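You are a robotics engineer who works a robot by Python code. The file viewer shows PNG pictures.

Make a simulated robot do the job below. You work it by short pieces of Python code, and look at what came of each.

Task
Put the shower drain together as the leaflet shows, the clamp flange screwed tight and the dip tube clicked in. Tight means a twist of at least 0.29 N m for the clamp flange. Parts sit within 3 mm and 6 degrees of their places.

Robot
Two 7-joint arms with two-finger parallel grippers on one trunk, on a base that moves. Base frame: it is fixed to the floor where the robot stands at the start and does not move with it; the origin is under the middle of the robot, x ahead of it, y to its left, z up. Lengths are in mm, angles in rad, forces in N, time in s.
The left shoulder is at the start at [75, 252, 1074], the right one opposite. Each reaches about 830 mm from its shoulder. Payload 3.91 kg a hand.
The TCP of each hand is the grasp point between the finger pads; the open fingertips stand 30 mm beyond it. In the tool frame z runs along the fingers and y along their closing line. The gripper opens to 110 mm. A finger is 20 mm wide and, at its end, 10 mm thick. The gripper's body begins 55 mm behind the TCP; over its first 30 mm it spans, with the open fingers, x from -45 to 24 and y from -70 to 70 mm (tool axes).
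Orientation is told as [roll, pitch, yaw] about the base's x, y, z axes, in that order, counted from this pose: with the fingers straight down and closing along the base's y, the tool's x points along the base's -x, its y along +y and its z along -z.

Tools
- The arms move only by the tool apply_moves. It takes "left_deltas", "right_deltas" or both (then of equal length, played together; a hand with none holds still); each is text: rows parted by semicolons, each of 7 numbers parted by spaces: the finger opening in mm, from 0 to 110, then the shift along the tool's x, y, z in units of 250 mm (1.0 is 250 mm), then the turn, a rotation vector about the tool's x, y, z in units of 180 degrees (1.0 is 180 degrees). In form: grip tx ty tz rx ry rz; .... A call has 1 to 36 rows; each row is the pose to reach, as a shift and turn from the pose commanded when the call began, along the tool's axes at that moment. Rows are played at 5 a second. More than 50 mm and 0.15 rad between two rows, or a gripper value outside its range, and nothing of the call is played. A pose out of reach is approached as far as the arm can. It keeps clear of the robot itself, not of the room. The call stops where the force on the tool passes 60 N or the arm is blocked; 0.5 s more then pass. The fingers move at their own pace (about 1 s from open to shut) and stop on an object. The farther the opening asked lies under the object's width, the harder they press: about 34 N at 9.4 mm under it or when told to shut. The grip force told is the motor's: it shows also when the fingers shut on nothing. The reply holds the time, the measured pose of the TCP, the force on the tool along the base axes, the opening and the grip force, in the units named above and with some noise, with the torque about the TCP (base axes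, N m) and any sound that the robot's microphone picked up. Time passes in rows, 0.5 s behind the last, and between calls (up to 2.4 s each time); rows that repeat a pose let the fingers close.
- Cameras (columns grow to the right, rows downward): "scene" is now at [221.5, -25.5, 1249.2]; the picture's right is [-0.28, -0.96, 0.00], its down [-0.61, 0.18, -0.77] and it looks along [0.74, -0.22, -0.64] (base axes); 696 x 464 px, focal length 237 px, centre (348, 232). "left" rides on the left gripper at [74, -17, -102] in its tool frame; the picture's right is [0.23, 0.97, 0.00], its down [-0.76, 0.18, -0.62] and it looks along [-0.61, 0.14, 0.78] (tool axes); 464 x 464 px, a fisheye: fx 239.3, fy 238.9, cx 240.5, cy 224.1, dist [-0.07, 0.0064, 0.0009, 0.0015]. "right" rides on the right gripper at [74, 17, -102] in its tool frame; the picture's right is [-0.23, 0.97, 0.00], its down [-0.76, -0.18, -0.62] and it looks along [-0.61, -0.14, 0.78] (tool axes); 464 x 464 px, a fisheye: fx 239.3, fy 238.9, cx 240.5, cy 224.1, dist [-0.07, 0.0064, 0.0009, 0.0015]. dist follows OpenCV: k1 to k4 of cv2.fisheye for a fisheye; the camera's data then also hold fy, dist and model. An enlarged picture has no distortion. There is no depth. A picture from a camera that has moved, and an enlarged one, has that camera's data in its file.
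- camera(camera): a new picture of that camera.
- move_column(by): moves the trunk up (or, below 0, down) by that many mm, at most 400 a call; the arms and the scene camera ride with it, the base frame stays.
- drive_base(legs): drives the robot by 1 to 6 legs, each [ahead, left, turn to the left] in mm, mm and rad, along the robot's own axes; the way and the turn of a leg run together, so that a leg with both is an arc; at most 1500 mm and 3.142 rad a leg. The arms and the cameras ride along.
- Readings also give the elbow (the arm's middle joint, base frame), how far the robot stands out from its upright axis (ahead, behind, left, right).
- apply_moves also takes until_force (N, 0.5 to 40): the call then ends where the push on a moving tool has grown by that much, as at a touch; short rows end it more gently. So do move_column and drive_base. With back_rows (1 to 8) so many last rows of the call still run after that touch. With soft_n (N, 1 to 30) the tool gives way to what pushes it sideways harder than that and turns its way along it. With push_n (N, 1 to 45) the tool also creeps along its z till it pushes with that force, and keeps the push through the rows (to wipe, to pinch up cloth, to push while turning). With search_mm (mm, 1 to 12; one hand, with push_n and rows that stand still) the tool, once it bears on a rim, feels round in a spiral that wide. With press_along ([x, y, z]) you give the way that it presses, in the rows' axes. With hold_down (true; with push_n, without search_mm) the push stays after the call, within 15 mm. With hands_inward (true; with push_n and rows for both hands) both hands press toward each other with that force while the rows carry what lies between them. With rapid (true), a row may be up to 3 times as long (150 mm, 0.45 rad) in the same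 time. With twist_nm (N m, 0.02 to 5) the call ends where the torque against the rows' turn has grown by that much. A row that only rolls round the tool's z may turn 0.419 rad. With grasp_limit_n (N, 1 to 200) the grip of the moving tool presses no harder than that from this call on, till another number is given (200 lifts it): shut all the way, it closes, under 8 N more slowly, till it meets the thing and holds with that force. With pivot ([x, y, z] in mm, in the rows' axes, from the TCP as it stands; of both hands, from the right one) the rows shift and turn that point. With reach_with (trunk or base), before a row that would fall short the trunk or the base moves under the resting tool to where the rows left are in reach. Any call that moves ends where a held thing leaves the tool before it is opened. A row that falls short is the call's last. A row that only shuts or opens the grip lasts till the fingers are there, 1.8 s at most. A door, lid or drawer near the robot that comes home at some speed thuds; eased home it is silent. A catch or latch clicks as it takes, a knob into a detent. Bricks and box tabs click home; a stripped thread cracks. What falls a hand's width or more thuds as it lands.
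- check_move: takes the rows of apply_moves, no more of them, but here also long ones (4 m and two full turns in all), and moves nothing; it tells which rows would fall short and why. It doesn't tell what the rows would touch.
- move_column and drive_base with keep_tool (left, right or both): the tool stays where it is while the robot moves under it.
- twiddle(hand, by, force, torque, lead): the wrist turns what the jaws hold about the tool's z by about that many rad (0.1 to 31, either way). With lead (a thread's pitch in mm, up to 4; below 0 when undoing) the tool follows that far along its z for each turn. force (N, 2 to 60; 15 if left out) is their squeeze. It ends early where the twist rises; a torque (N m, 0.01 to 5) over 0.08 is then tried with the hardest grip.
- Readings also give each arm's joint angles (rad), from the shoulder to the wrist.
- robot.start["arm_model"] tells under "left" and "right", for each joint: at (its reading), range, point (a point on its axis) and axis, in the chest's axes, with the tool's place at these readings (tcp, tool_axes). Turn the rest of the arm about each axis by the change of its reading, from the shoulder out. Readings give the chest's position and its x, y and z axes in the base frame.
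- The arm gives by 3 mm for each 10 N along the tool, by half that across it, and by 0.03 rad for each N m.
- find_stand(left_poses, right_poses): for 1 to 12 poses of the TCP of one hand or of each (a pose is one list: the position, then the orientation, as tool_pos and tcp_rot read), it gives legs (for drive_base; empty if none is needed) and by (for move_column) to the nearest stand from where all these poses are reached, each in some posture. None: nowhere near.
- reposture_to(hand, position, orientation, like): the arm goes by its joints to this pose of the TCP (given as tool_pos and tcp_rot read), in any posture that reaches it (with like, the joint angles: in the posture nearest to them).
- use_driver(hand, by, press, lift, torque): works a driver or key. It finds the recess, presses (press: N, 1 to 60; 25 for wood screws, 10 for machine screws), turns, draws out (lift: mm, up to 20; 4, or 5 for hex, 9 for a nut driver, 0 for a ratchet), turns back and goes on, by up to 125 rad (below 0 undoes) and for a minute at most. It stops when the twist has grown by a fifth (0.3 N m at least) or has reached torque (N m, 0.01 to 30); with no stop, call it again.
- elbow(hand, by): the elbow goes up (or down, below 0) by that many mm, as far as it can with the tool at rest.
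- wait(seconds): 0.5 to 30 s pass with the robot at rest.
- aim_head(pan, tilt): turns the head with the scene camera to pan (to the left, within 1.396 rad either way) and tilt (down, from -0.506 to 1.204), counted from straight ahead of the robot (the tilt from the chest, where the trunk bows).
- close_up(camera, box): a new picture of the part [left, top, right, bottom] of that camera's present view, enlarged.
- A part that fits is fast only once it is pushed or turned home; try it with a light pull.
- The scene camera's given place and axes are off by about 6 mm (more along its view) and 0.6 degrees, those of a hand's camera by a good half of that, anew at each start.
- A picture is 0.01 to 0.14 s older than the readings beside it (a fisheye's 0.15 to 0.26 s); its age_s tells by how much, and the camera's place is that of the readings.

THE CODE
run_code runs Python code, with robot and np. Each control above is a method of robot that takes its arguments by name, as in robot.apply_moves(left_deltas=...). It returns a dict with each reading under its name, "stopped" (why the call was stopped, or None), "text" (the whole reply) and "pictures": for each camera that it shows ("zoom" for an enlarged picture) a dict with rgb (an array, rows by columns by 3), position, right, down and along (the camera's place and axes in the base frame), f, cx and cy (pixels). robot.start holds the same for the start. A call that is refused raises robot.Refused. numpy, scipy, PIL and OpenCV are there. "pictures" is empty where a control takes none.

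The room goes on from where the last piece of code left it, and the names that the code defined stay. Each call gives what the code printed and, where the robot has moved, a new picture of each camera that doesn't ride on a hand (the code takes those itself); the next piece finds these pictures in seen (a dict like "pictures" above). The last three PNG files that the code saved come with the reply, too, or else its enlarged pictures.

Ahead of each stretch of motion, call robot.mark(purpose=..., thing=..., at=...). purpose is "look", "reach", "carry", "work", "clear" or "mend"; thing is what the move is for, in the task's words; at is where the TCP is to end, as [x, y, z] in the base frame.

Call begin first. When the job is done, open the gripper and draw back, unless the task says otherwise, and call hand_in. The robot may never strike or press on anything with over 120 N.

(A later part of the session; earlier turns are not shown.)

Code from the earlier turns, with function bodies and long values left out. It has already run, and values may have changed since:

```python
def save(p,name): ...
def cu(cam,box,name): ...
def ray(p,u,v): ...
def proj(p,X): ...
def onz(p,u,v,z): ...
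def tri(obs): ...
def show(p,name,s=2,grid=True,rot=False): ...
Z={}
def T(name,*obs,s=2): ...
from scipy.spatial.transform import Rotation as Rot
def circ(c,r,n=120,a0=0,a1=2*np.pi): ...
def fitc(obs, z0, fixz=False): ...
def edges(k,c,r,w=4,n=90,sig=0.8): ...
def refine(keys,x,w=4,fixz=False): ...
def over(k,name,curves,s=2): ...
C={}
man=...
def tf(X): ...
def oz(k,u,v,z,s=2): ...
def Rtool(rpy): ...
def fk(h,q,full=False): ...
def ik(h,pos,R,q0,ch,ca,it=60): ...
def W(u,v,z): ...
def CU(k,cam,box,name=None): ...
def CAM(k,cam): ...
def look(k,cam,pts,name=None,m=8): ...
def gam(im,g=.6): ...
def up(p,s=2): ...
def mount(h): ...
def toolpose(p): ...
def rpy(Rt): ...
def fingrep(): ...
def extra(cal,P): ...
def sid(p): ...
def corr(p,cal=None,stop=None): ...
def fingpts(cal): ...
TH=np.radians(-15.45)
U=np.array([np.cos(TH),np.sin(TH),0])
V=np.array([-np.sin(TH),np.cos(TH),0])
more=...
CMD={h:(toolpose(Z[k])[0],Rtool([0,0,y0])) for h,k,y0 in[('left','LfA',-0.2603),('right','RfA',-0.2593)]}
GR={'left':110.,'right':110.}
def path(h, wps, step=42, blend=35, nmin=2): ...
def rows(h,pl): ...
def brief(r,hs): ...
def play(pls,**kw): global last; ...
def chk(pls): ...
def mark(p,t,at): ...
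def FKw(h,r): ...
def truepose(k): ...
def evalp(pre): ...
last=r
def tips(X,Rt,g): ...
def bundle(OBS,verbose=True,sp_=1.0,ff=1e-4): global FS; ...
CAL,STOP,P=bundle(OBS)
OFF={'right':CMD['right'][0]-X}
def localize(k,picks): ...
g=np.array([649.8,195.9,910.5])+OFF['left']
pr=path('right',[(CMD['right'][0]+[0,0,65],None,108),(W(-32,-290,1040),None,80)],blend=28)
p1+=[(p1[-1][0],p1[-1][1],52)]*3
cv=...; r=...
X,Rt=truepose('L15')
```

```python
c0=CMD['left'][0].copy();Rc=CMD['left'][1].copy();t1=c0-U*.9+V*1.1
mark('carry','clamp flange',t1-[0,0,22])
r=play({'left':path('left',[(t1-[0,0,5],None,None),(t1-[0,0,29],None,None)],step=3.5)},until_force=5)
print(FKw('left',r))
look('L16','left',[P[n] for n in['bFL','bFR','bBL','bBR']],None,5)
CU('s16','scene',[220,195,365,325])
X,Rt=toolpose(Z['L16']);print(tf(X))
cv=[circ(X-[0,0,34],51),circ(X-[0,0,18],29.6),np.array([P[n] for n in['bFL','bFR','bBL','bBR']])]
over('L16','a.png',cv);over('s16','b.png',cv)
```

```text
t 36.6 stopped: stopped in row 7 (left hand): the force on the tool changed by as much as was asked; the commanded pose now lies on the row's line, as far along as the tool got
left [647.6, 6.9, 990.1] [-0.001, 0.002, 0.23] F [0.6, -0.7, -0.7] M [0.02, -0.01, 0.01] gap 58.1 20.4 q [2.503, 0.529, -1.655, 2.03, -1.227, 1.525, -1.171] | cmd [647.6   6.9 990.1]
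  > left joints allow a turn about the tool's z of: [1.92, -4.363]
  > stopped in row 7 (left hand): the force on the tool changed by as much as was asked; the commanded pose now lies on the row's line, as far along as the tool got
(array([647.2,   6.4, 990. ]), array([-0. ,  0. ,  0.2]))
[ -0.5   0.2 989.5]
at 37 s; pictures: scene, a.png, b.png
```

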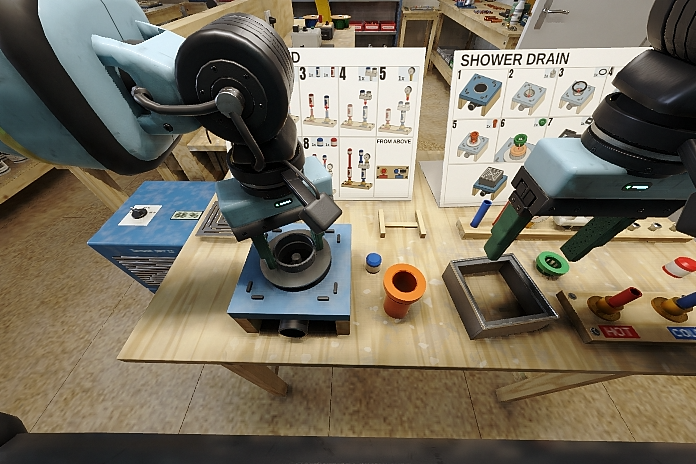

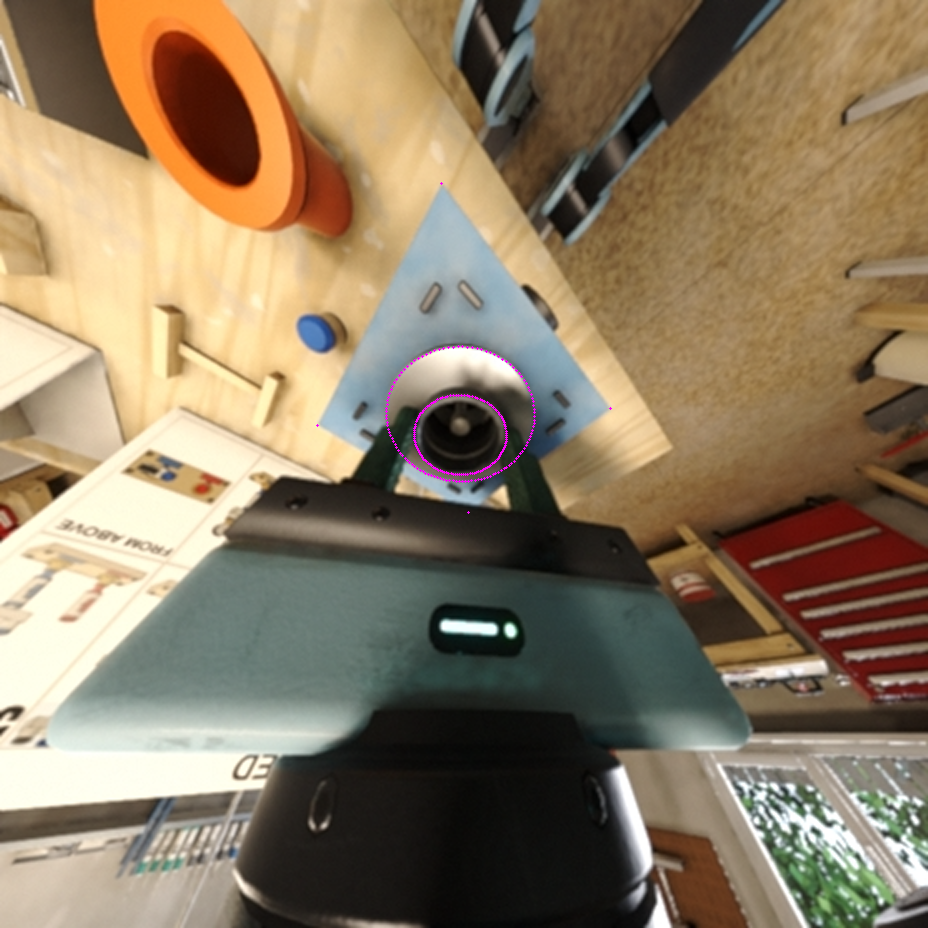

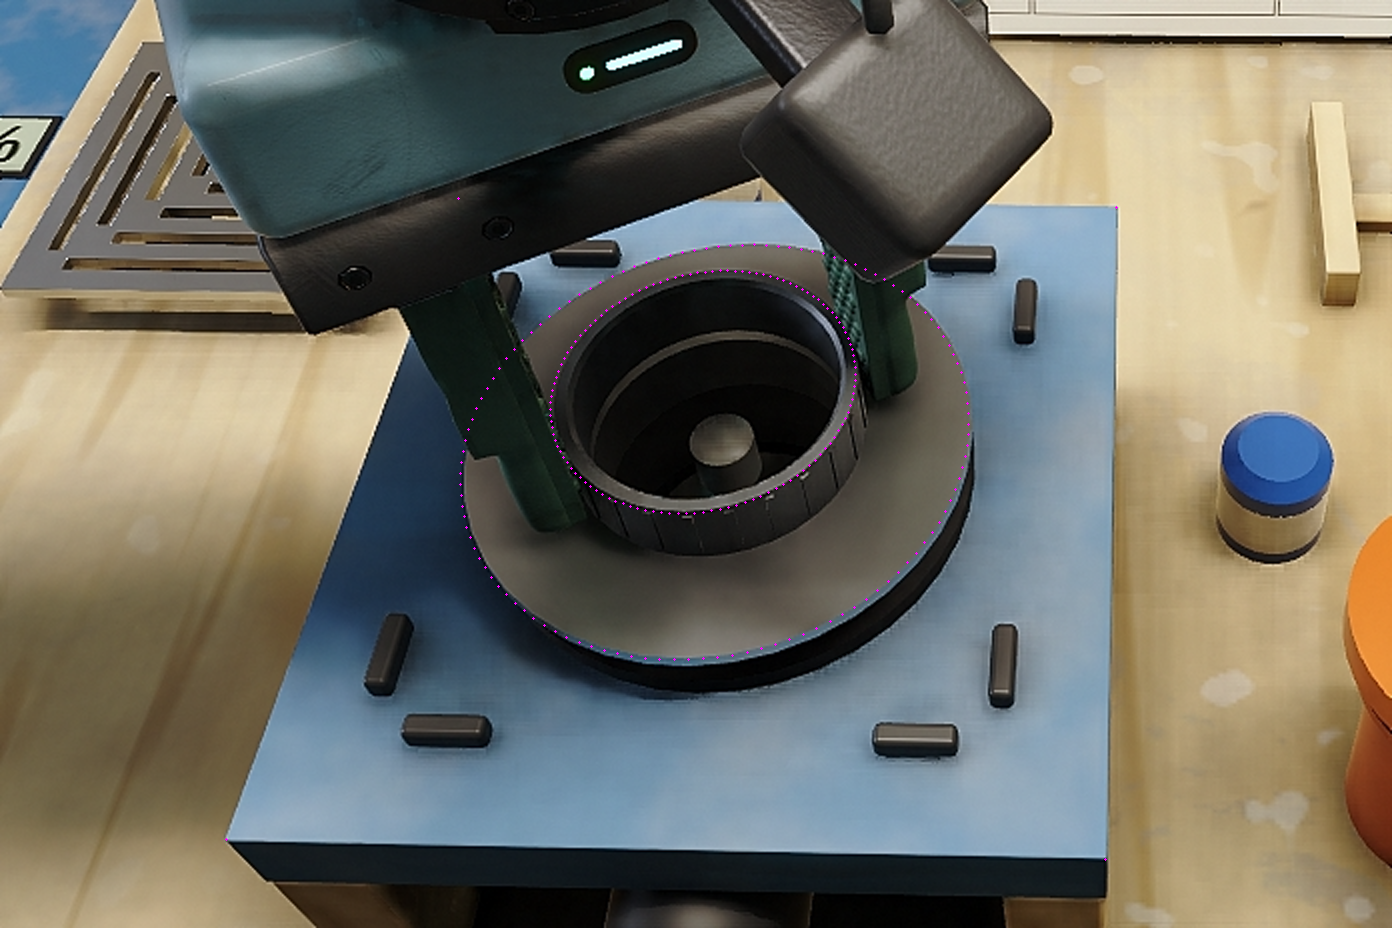

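```python
def roll(h,ang,n,g=None,dz=0,start=None):
    X,Rt=start or CMD[h];g=GR[h] if g is None else g
    return [(X+Rt[:,2]*dz*i/n,Rt@Rot.from_rotvec([0,0,ang*i/n]).as_matrix(),g) for i in range(1,n+1)]
CMD['left']=(np.r_[t1[:2],990.],Rc)
mark('work','clamp flange',W(0,0,978))
pl=[(*CMD['left'],GR['left'])]*2+roll('left',1.75,7)
r=play({'left':pl},push_n=6,twist_nm=0.25)
print(FKw('left',r))
def flangez(k,z0):
    CU(k,'scene',[220,195,365,325]);Z[k]['rgb']=gam(Z[k]['rgb'],.6)
    over(k,'a.png',[circ(W(0,0,z0),51.1),circ(W(0,0,z0+16),29.6),np.array([P[n] for n in['bFL','bFR','bBL','bBR']])])
flangez('s17',955.5)
```

```text
t 38.9 stopped: None
left [649.3, 7.5, 990.0] [-0.002, -0.002, -1.514] F [3.7, 2.1, 4.3] M [0.04, 0.05, -0.01] gap 58.1 20.2 q [2.304, 0.527, -1.436, 2.032, -1.326, 1.698, -2.866] | cmd [649.3   7.5 990. ]
  > left joints allow a turn about the tool's z of: [0.175, -6.109]
(array([647.3,   7. , 989.2]), array([-0. , -0. , -1.5]))
at 39 s; pictures: scene, a.png
```

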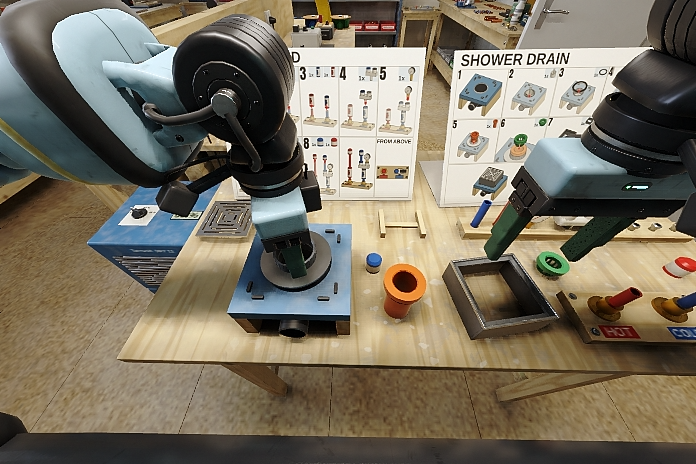

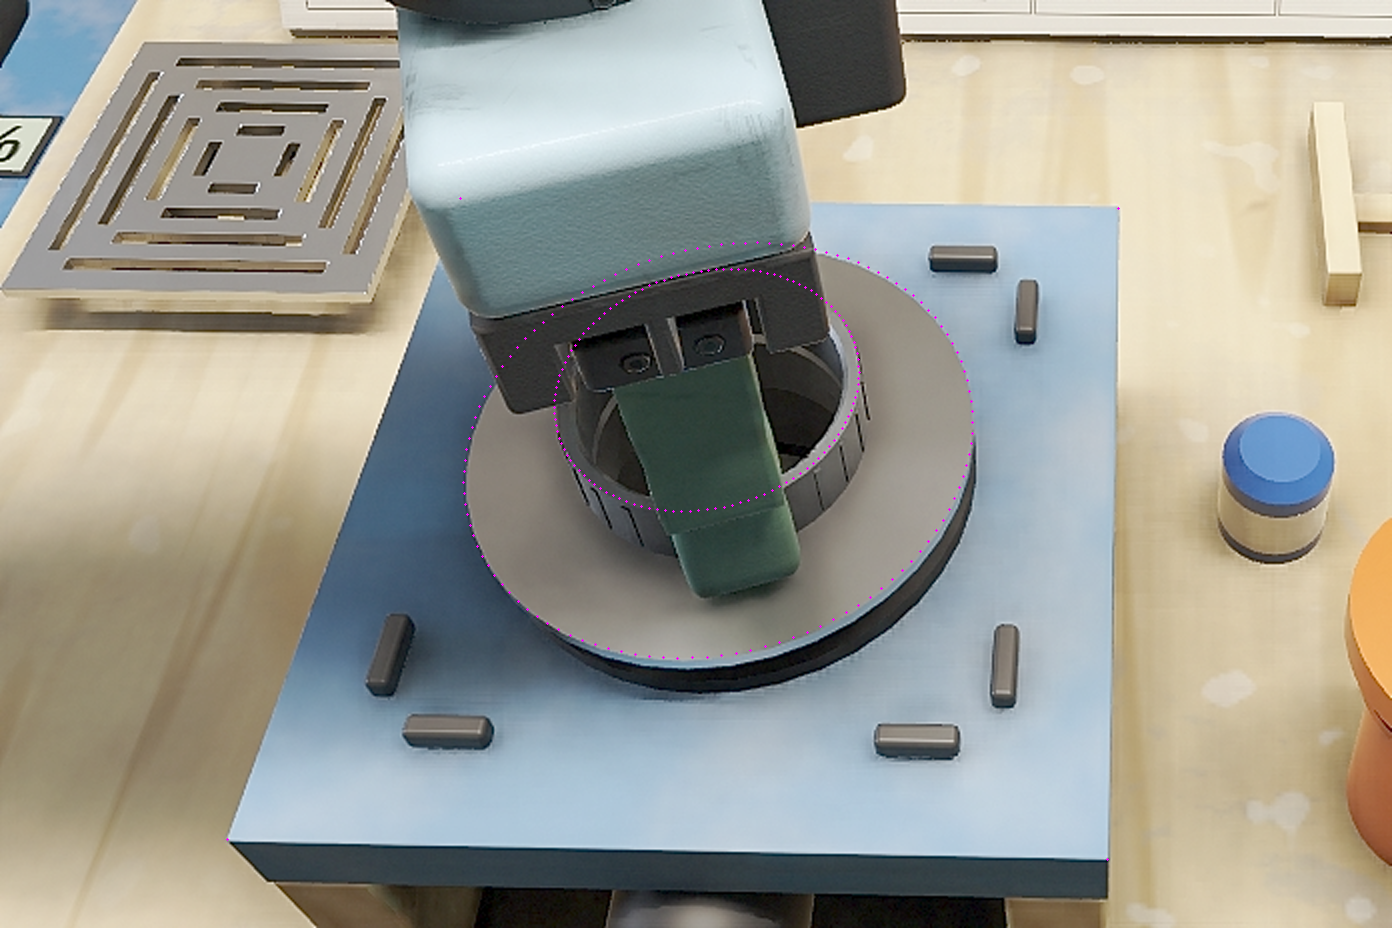

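```python
yaw=TH+.5-1.75
CMD['left']=(np.r_[t1[:2],989.],Rtool([0,0,yaw]))
def back(ang,dxy=(0,0),dz=0,g=55):
    X,Rt=CMD['left'];n=int(np.ceil(ang/.41))
    X2=X+[dxy[0],dxy[1],dz]
    pl=[(X,Rt,68),(X2,Rt,68)]+roll('left',-ang,n,68,start=(X2,Rt))
    pl+=[(*pl[-1][:2],g)]
    return play({'left':pl})
mark('work','clamp flange',W(0,0,978))
r=back(5.3,(.5,.3),1.0)
keep=CMD['left'][0].copy()
print(FKw('left',r))
if not r['stopped']:
    r=play({'left':roll('left',5.3,15)},push_n=5,twist_nm=0.2)
    print(FKw('left',r))
flangez('s18',952.3)
```

```text
t 43.5 stopped: None
left [647.3, 6.5, 988.0] [0.005, 0.001, -2.502] F [1.9, -2.8, 0.2] M [-0.01, -0.02, -0.03] gap 58.5 11.2 q [2.81, 0.459, -2.004, 2.037, -1.047, 1.244, 2.255] | cmd [649.9   6.8 990. ]
  > left joints allow a turn about the tool's z of: [5.411, -0.873]
(array([647.4,   7. , 987.4]), array([ 0. ,  0. , -2.5]))
t 47.6 stopped: None
left [647.5, 6.9, 984.3] [-0.001, -0.008, -1.516] F [2.2, -3.5, 3.6] M [-0.04, 0.06, 0.07] gap 58.5 11.5 q [2.199, 0.515, -1.332, 2.037, -1.386, 1.778, -2.845] | cmd [647.5   6.9 984.3]
  > left joints allow a turn about the tool's z of: [0.175, -6.109]
(array([648.2,   6.7, 984.9]), array([ 0. , -0. , -1.5]))
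at 48 s; pictures: scene, a.png
```

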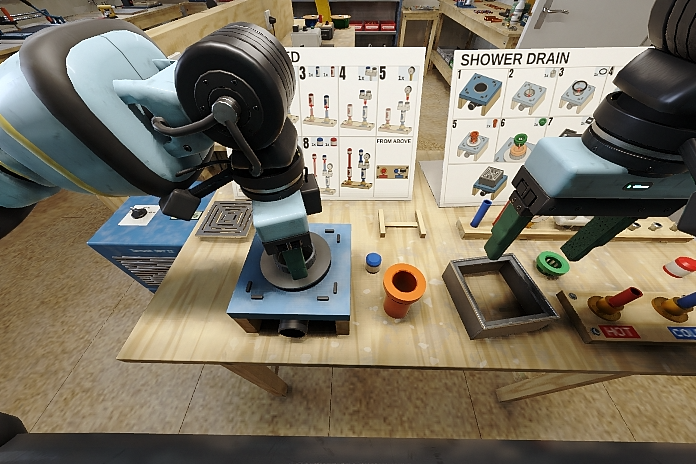

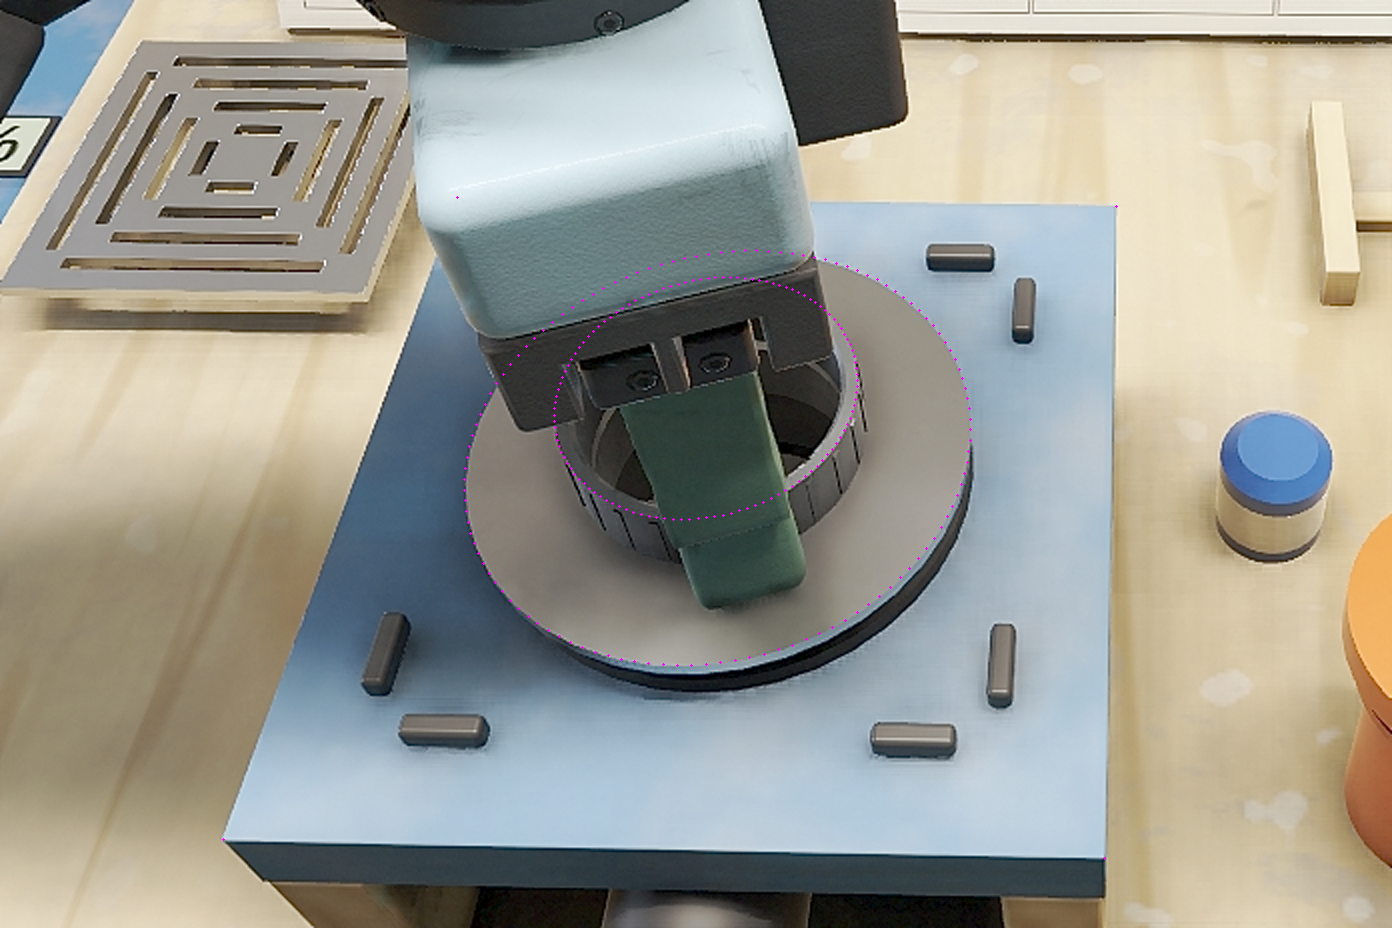

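```python
CMD['left']=(np.r_[keep[:2],985.],Rtool([0,0,yaw]))
for i in range(2):
    r=back(5.3,(.3,-.5) if i==0 else (0,0),3.5 if i==0 else 0);print(FKw('left',r))
    if r['stopped']: break
    r=play({'left':roll('left',5.3,15,dz=2.7)},twist_nm=0.2);print(FKw('left',r))
    if r['stopped']: break
flangez('s19',947.1)
```

```text
t 51.9 stopped: None
left [648.4, 7.4, 985.6] [0.005, 0.002, -2.502] F [1.9, -2.3, 0.6] M [-0.04, -0.02, -0.03] gap 58.5 13.2 q [2.601, 0.518, -1.773, 2.037, -1.183, 1.426, 2.349] | cmd [650.2   6.3 988.5]
  > left joints allow a turn about the tool's z of: [5.411, -0.873]
(array([647.4,   6.4, 986.3]), array([ 0. , -0. , -2.5]))
t 55.3 stopped: None
left [649.2, 7.2, 982.9] [0.004, 0.0, -1.52] F [2.4, -2.3, 0.5] M [0.03, -0.01, 0.04] gap 58.4 13.3 q [2.194, 0.51, -1.332, 2.039, -1.391, 1.785, -2.845] | cmd [650.2   6.3 985.8]
  > left joints allow a turn about the tool's z of: [0.175, -6.109]
(array([647.2,   6.6, 982.9]), array([ 0. , -0. , -1.5]))
t 59.5 stopped: None
left [649.3, 7.4, 983.2] [0.003, -0.002, -2.502] F [1.6, -2.8, -0.3] M [-0.1, 0.01, -0.02] gap 58.0 10.0 q [2.594, 0.518, -1.775, 2.039, -1.189, 1.424, 2.353] | cmd [650.2   6.3 985.8]
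  > left joints allow a turn about the tool's z of: [5.411, -0.873]
(array([647.4,   6.6, 983.2]), array([ 0. , -0. , -2.5]))
t 63.0 stopped: None
left [649.0, 7.1, 981.4] [-0.004, -0.004, -1.525] F [2.6, -4.0, -0.7] M [-0.04, 0.06, 0.06] gap 58.0 9.0 q [2.199, 0.515, -1.34, 2.04, -1.388, 1.773, -2.855] | cmd [650.2   6.3 983.1]
  > left joints allow a turn about the tool's z of: [0.175, -6.109]
(array([647.5,   6.7, 982. ]), array([-0. , -0. , -1.5]))
at 63 s; pictures: scene, a.png
```

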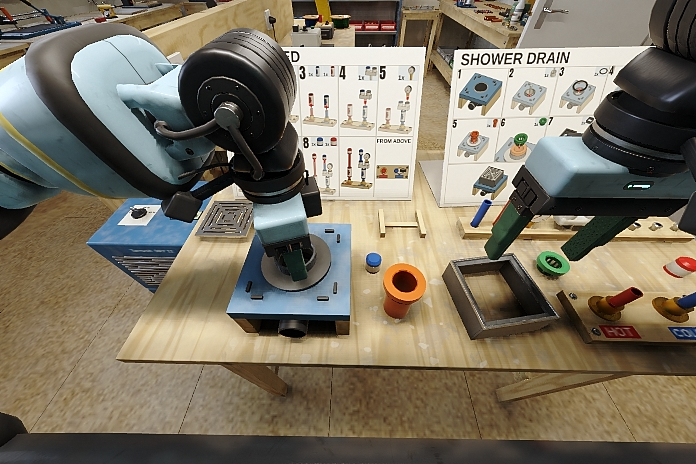

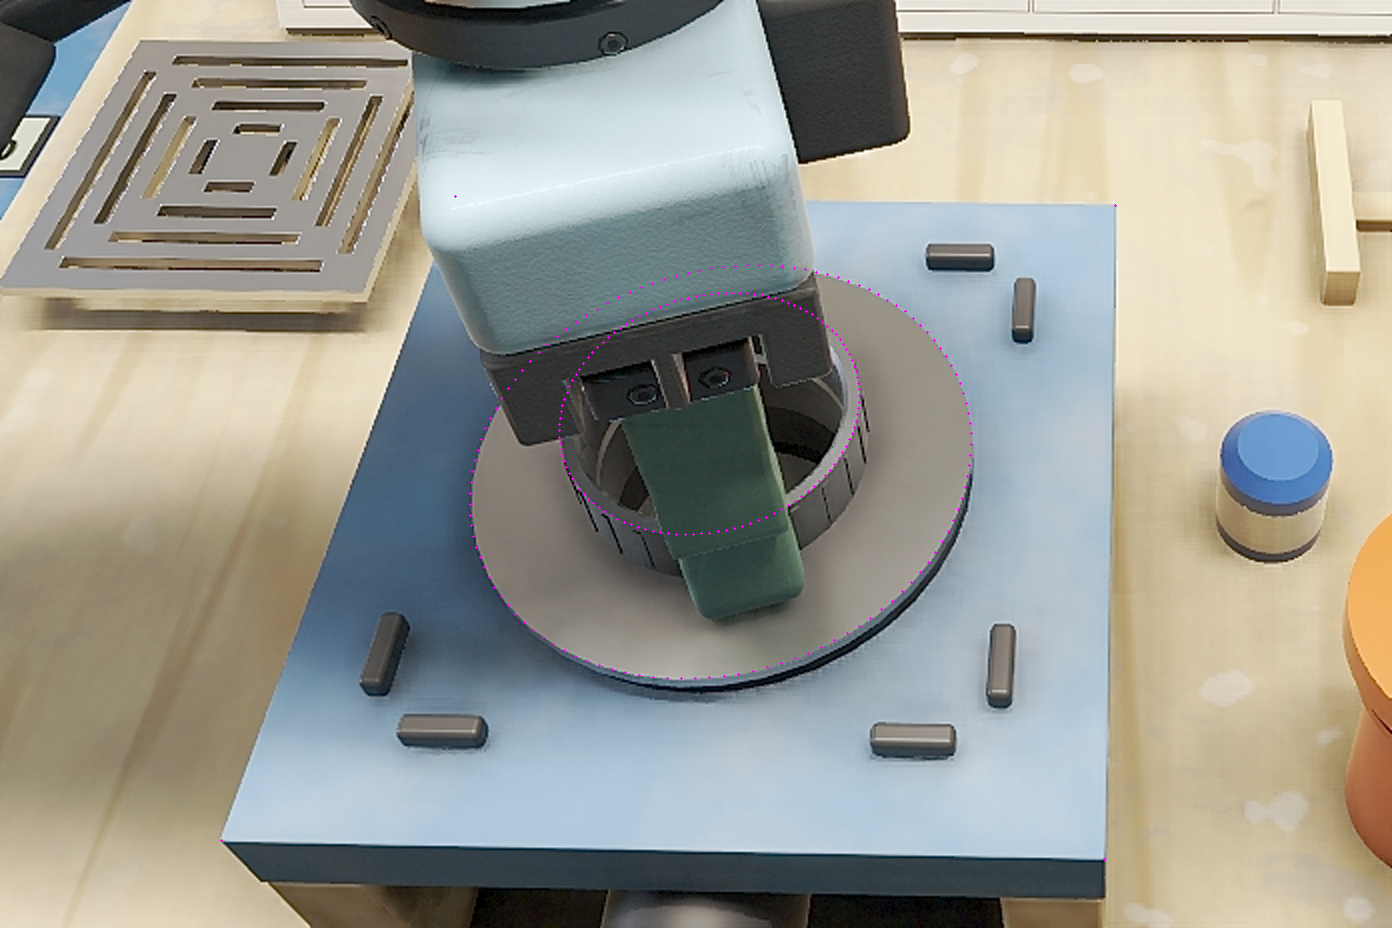

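```python
r=back(5.6,(.2,-.4),0);print(FKw('left',r))
keep=CMD['left'][0].copy()
r=play({'left':roll('left',5.6,23,dz=2.7)},twist_nm=0.18);print(FKw('left',r))
flangez('s20',944.7)
```

```text
t 67.7 stopped: None
left [648.9, 6.9, 979.5] [0.003, -0.001, -2.2] F [2.1, -1.2, 0.4] M [-0.05, -0.05, 0.08] gap 58.6 11.3 q [2.604, 0.517, -1.798, 2.042, -1.189, 1.405, 2.649] | cmd [650.4   5.9 983.1]
  > left joints allow a turn about the tool's z of: [5.76, -0.524]
(array([648.4,   7.3, 979.6]), array([ 0. , -0. , -2.2]))
t 69.6 stopped: stopped in row 8 (left hand): the torque grew by the amount asked; the commanded pose is now the measured one
left [649.1, 6.4, 979.5] [0.002, 0.005, 2.646] F [-2.5, -2.5, 0.4] M [-0.03, -0.05, -0.1] gap 57.0 8.3 q [2.461, 0.534, -1.637, 2.039, -1.264, 1.532, 1.255] | cmd [649.1   6.4 979.5]
  > left joints allow a turn about the tool's z of: [4.363, -1.92]
  > stopped in row 8 (left hand): the torque grew by the amount asked; the commanded pose is now the measured one
(array([648.5,   6.5, 980.5]), array([0. , 0. , 2.6]))
at 70 s; pictures: scene, a.png
```

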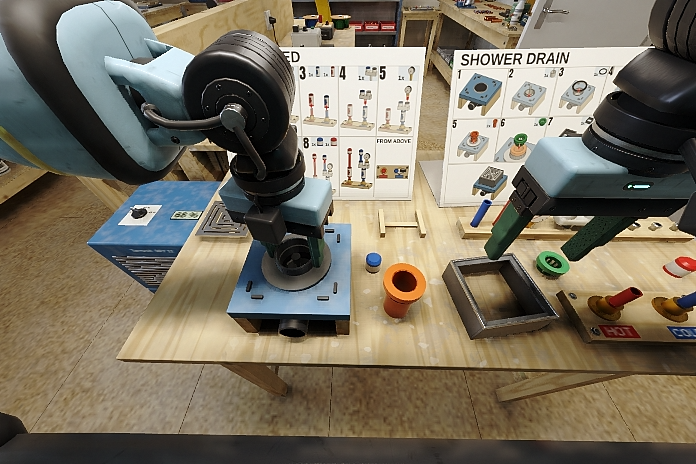

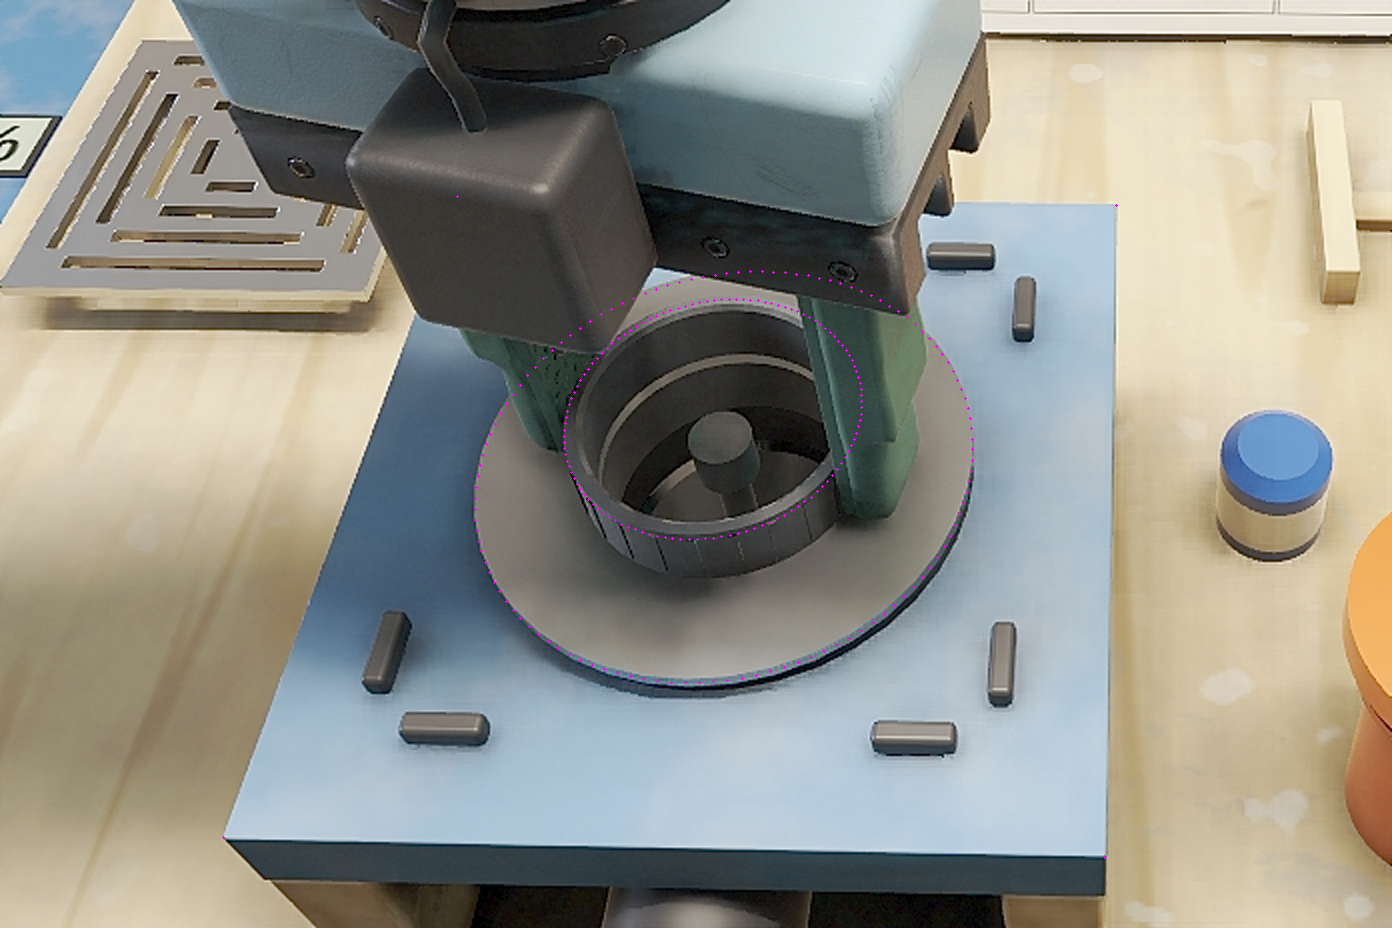

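```python
r=play({'left':[(*CMD['left'],51)]})
m0=r['left_moment'][2]
r=play({'left':roll('left',0.10,8)},twist_nm=float(np.clip(0.42-m0,.2,.6)));print(FKw('left',r))
```

```text
t 70.2 stopped: None
left [649.1, 6.4, 979.5] [0.002, 0.003, 2.648] F [-3.1, 1.1, 0.9] M [-0.08, 0.02, -0.14] gap 56.5 19.4 q [2.461, 0.532, -1.637, 2.037, -1.262, 1.532, 1.255] | cmd [649.1   6.4 979.5]
  > left_mean force: [-2.48, -0.94, 0.07]
  > right_mean force: [-0.25, 0.12, -0.27]
  > left joints allow a turn about the tool's z of: [4.363, -1.92]
t 72.9 stopped: None
left [648.4, 6.3, 980.2] [0.003, -0.002, 2.573] F [-0.9, -3.1, 2.2] M [0.08, 0.0, 0.41] gap 56.8 18.9 q [2.459, 0.534, -1.639, 2.035, -1.26, 1.531, 1.176] | cmd [649.1   6.4 979.5]
  > left joints allow a turn about the tool's z of: [4.189, -2.094]
(array([648.9,   6.5, 979.8]), array([ 0. , -0. ,  2.6]))
at 73 s; pictures: scene
```

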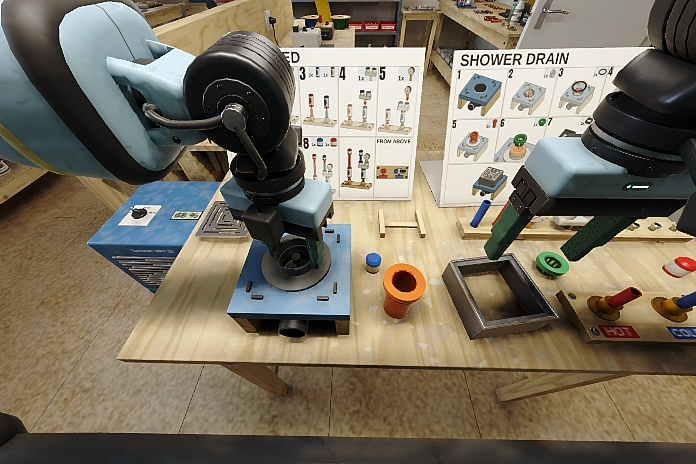

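```python
r=robot.wait(seconds=0.5);brief(r,['left'])
CU('s21','scene',[220,195,365,325]);Z['s21']['rgb']=gam(Z['s21']['rgb'],.6)
look('R21','right',circ(W(0,0,945),58),None,2)
for k in['s21','R21']:
  for z in(944,945,946,947):
    x,e=refine([k],np.r_[W(0,0,z+16),29.6],3,True);print(k,z,tf(x),x[3],e)
over('R21','a.png',[circ(W(0,0,945.5),51.1),circ(W(0,0,937.6),50)])
```

```text
t 73.4 stopped: None
left [648.4, 6.3, 980.2] [0.003, -0.002, 2.571] F [0.0, -3.5, 1.9] M [0.09, -0.02, 0.33] gap 56.8 18.6 q [2.459, 0.534, -1.639, 2.035, -1.26, 1.531, 1.176] | cmd [649.1   6.4 979.5]
  > left_mean force: [-0.95, -3.06, 1.88]
  > right_mean force: [-0.09, -0.22, 0.5]
s21 944 [ -0.5  -0.2 960. ] 29.553457701819358 0.24962295788947417
s21 945 [  0.9   0.4 961. ] 29.657824522730152 0.16771515907534368
s21 946 [  0.2  -0.1 962. ] 29.59226164100618 0.18540013908855832
s21 947 [ -0.5  -0.3 963. ] 29.49948519383923 0.1740030342096476
R21 944 [ -0.2   0.8 960. ] 28.898608741271264 0.38913972476054315
R21 945 [  0.6   1.1 961. ] 29.753348652454367 0.3949796634821331
R21 946 [  0.7   0.1 962. ] 29.093024052208765 0.4427707262600201
R21 947 [ -0.2   0.5 963. ] 28.98976666326396 0.2839398925287039
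at 73 s; pictures: scene, a.png
```

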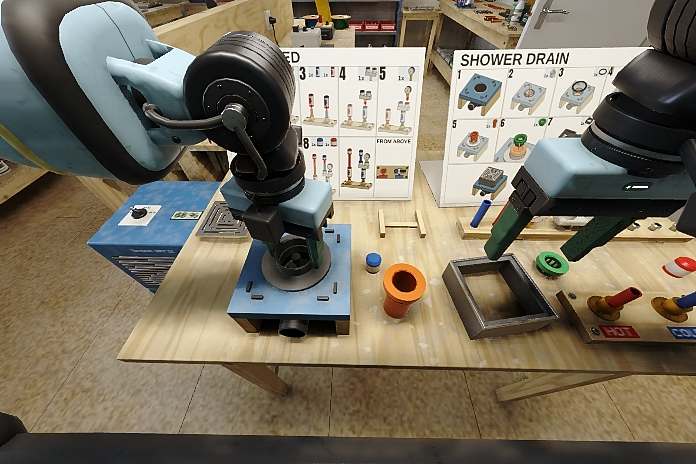

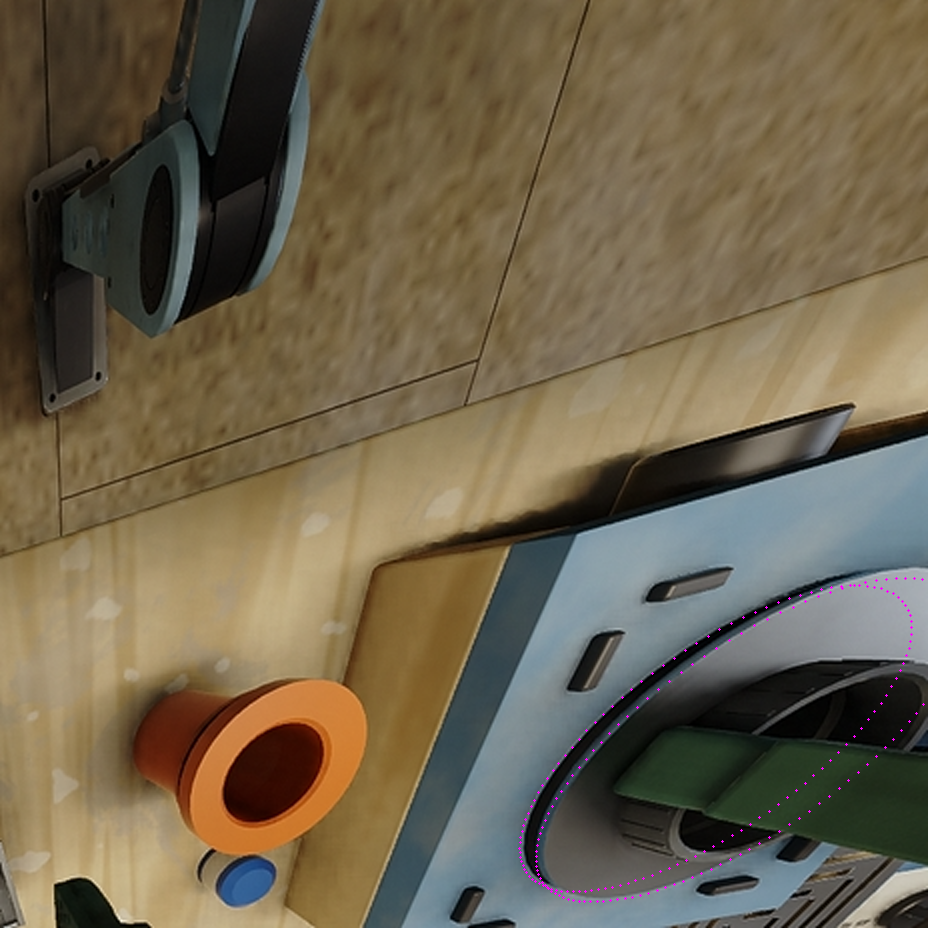

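```python
r=play({'left':roll('left',0.035,3)},twist_nm=0.2)
r=robot.wait(seconds=0.5);brief(r,['left'])
```

```text
t 75.0 stopped: stopped in row 3 (left hand): the torque grew by the amount asked; the commanded pose is now the measured one
left [648.5, 6.1, 980.1] [0.005, -0.001, 2.541] F [-0.4, -0.6, 0.1] M [-0.01, -0.02, 0.04] gap 56.8 19.3 q [2.456, 0.532, -1.635, 2.033, -1.262, 1.534, 1.147] | cmd [648.5   6.1 980.1]
  > left joints allow a turn about the tool's z of: [4.189, -2.094]
  > stopped in row 3 (left hand): the torque grew by the amount asked; the commanded pose is now the measured one
t 75.5 stopped: None
left [648.5, 6.1, 980.1] [0.005, -0.001, 2.541] F [0.2, 0.3, -0.1] M [0.01, 0.02, 0.03] gap 56.8 19.1 q [2.456, 0.532, -1.635, 2.033, -1.262, 1.534, 1.147] | cmd [648.5   6.1 980.1]
  > left_mean force: [0.05, 0.49, 0.4]
  > right_mean force: [0.07, 0.12, -0.16]
at 75 s; pictures: scene
```

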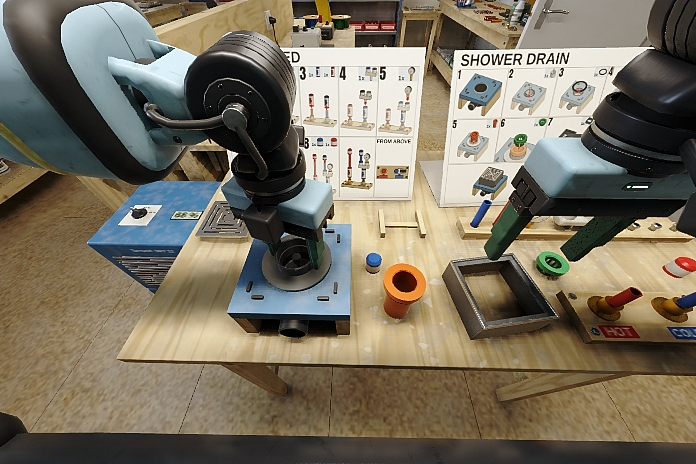

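```python
gr=np.mean([P[n] for n in['gFL','gFR','gBL','gBR']],0);tb=C['tube'][:3].copy();print(tf(gr),tf(tb))
CMD['left']=(np.array([649.,6.6,980.]),Rtool([.005,-.001,2.541]))
mark('clear','clamp flange',gr+[0,0,58])
pL=[(*CMD['left'],76)]
GR['left']=76
pL+=path('left',[(CMD['left'][0]+[0,0,42],2.45,80),(np.r_[gr[:2],1015],TH+.3,110),(gr+[0,0,58],TH,110)],step=42)
pR=path('right',[(tb+[0,0,85],None,80),(tb+[0,0,50],None,80)],step=36)
pR=[(*CMD['right'],80)]*(len(pL)-len(pR))+pR
print(len(pL));pl={'left':pL,'right':pR};chk(pl)
r=play(pl)
look('R22','right',circ(tb,50),None,3)
CU('s22','scene',[330,205,480,335])
X,Rt=toolpose(Z['R22']);print(X,rpy(Rt).round(4).tolist())
cv=[circ(tb,29),tips(X,Rt,79.5),np.array([P[n] for n in['bFL','bFR','bBL','bBR','fBL']])]
over('R22','a.png',cv);over('s22','b.png',cv)
over('tube','c.png',[circ(tb,29),circ(tb-[0,0,10],29),circ(tb-[0,0,22],25),circ(np.r_[tb[:2],859],20.5)])
print(refine(['R22'],np.r_[tb,29],10,True))
```

```text
[150.1 179.9 877.3] [ -32.7 -155.7  944.3]
25
every row is in reach
t 81.1 stopped: None
left [843.2, 139.8, 933.1] [-0.002, 0.001, -0.268] F [0.7, 0.2, 0.1] M [0.01, 0.0, 0.0] gap 107.1 0.1 q [2.162, 0.785, -1.482, 1.574, -1.539, 1.688, -2.36] | cmd [841.9 140.4 935.3]
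right [576.4, -134.8, 994.2] [0.002, 0.004, -0.266] F [0.4, -0.3, -0.2] M [-0.01, 0.0, -0.01] gap 80.3 0.1 q [2.382, 0.459, -1.48, 2.086, -1.262, 1.63, -1.489] | cmd [ 576.3 -134.3  994.3]
  > left joints allow a turn about the tool's z of: [0.524, -5.236]
  > right joints allow a turn about the tool's z of: [4.712, -1.571]
[ 575.6 -135.7  993.9] [0.0022, 0.0026, -0.2667]
(array([ 574.1, -134.4,  944.3,   28.6]), np.float64(0.030266619101157133))
at 81 s; pictures: scene, a.png, b.png, c.png
```

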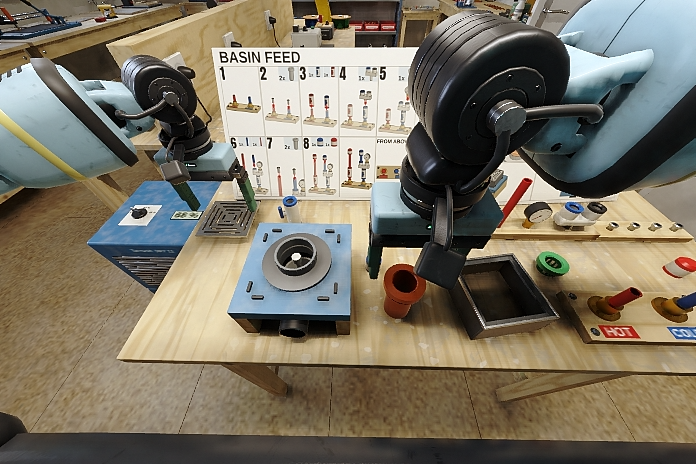

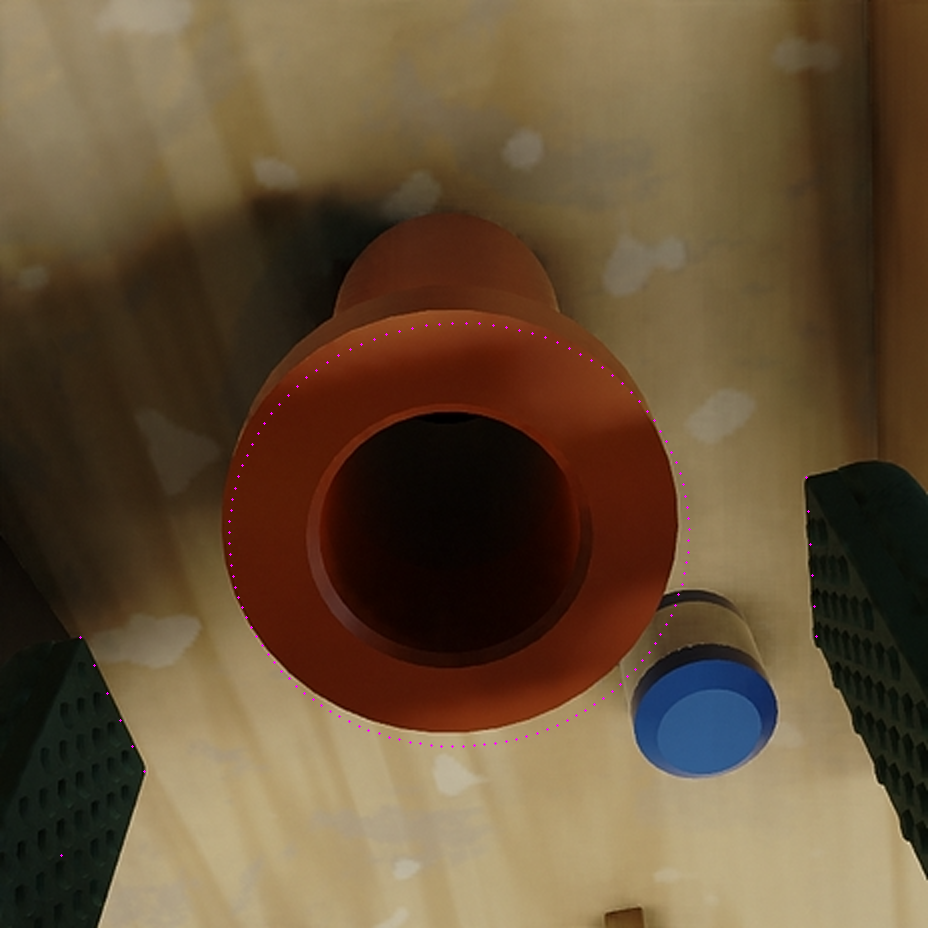

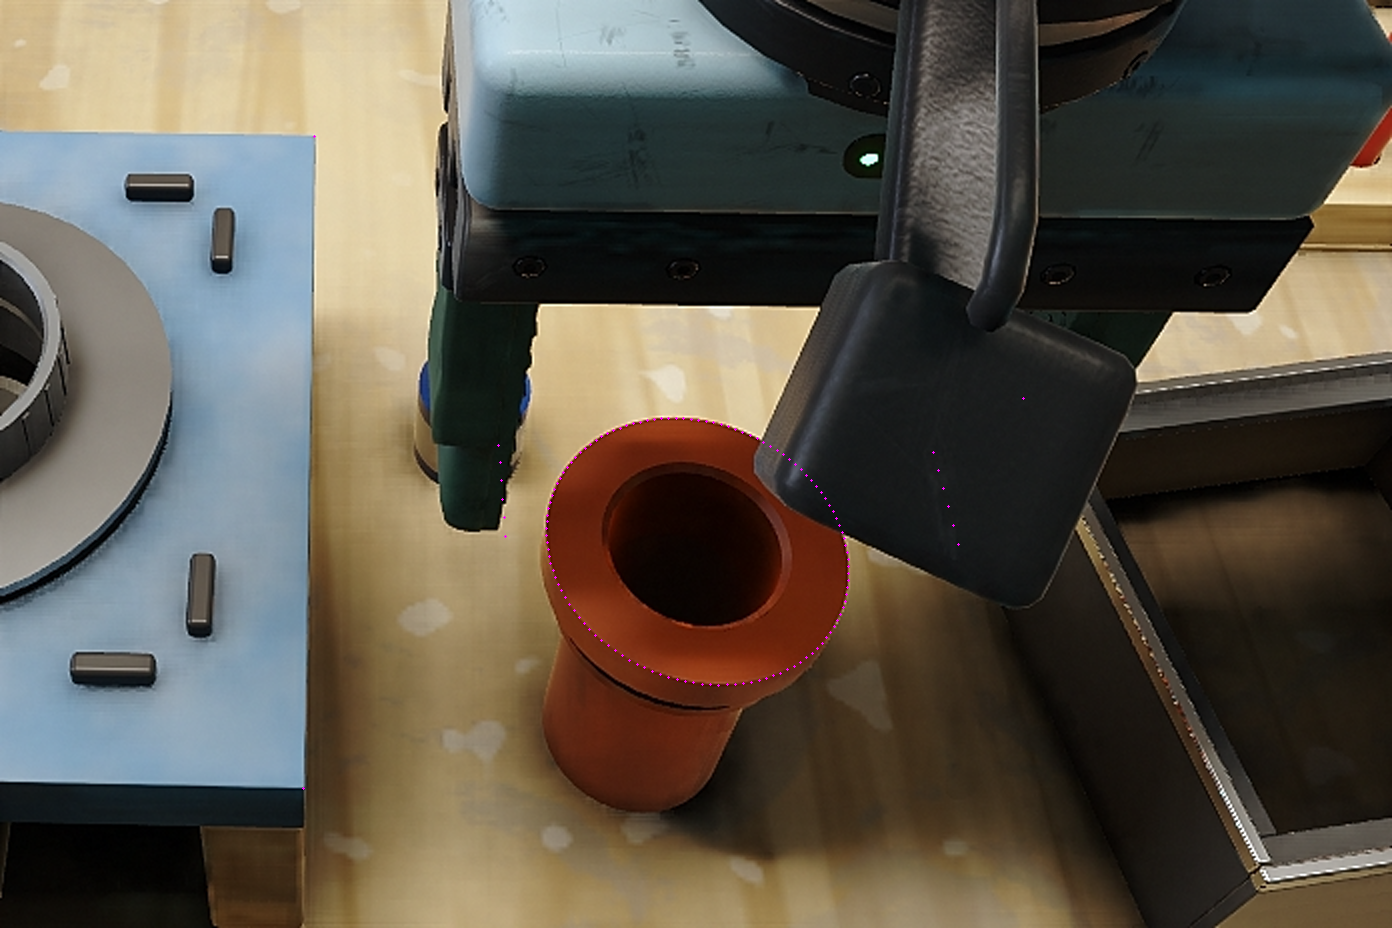

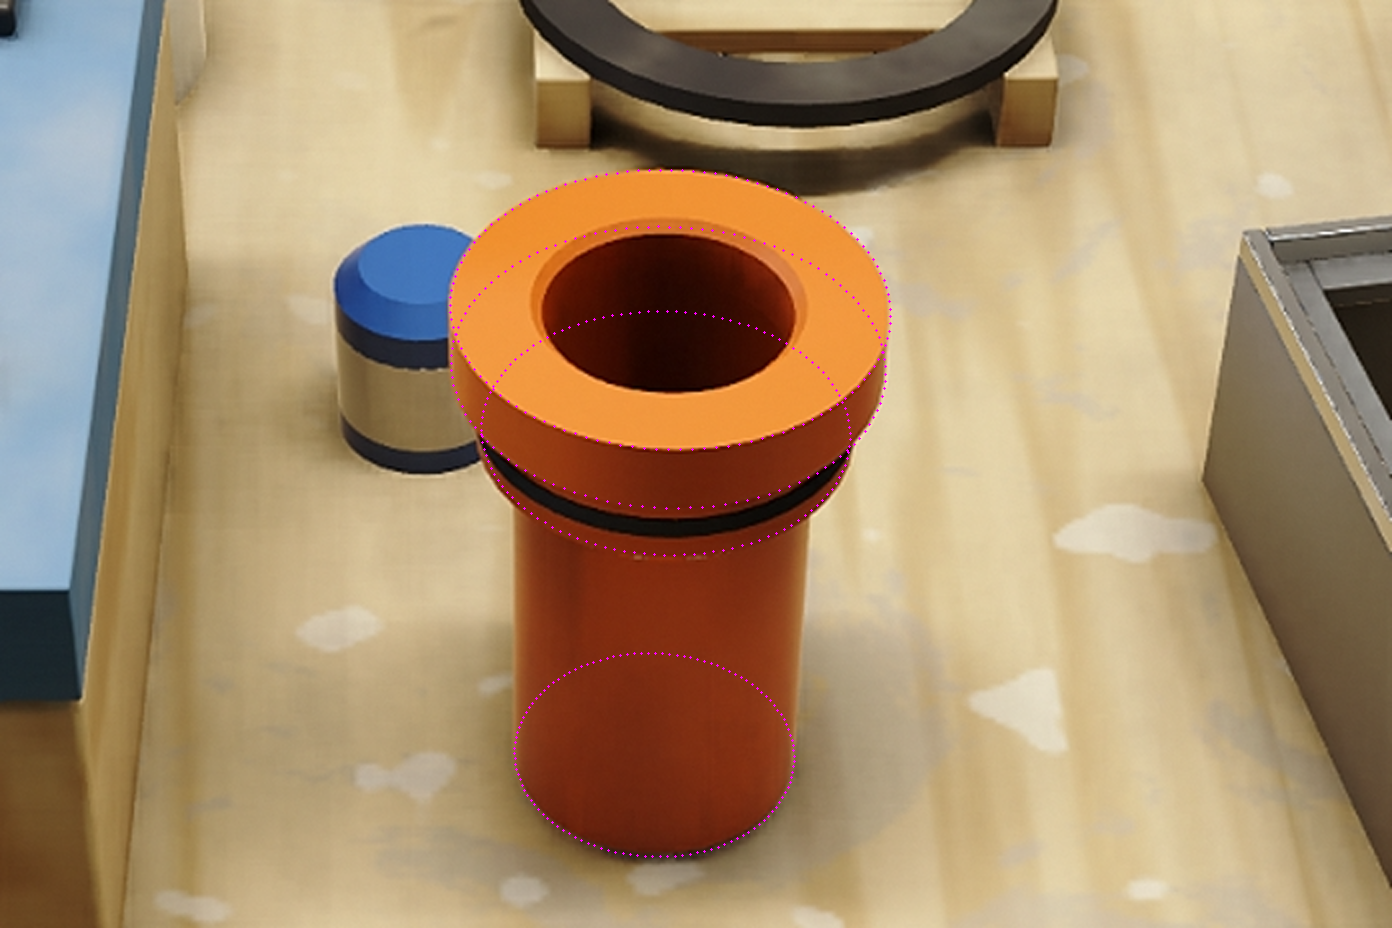

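```python
g=CMD['right'][0]+[-.4,.7,-28.7]
mark('reach','dip tube',g)
p1=path('right',[(g,None,72)],step=20)
p1+=[(*p1[-1][:2],72),(*p1[-1][:2],46)]
r=play({'right':p1})
if 54<r['right_finger_gap']<60 and not r['stopped']:
    mark('carry','dip tube',W(0,0,995))
    o=np.array([-1.0,-1.0,0])
    pl={'right':path('right',[(g+[0,0,126],None,None),(W(0,0,g[2]+126)+o,None,None),(W(0,0,g[2]+110)+o,None,None)],blend=24,step=40)}
    chk(pl);r=play(pl)
    look('R23','right',[P[n] for n in['bFL','bFR','bBL','bBR']]+list(circ(W(0,0,1054),30)),None,5)
    CU('s23','scene',[210,150,375,325])
    X,Rt=toolpose(Z['R23'])
    cv=[circ(X-[0,0,22.3],29),circ(X-[0,0,107.8],20.5),circ(W(0,0,961.7),29.6),np.array([P[n] for n in['bFL','bFR','bBL','bBR']])]
    over('R23','a.png',cv);over('s23','b.png',cv)
```

```text
t 82.7 stopped: None
right [574.7, -134.4, 965.7] [0.002, 0.002, -0.266] F [0.3, -0.5, 0.0] M [0.05, 0.0, 0.0] gap 56.2 34.3 q [2.363, 0.461, -1.538, 2.114, -1.312, 1.578, -1.477] | cmd [ 575.9 -133.6  965.6]
  > left_mean force: [0.1, -0.11, 0.13]
  > right_mean force: [-0.13, 0.19, 0.11]
  > right joints allow a turn about the tool's z of: [4.712, -1.571]
every row is in reach
t 85.1 stopped: None
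right [648.5, 5.5, 1074.8] [0.002, 0.004, -0.266] F [0.2, -0.3, -0.8] M [-0.01, -0.02, -0.04] gap 56.2 33.8 q [2.534, -0.03, -1.449, 1.457, -1.166, 1.714, -1.592] | cmd [ 648.4    6.  1075.6]
  > right joints allow a turn about the tool's z of: [2.793, -1.396]
at 85 s; pictures: scene, a.png, b.png
```

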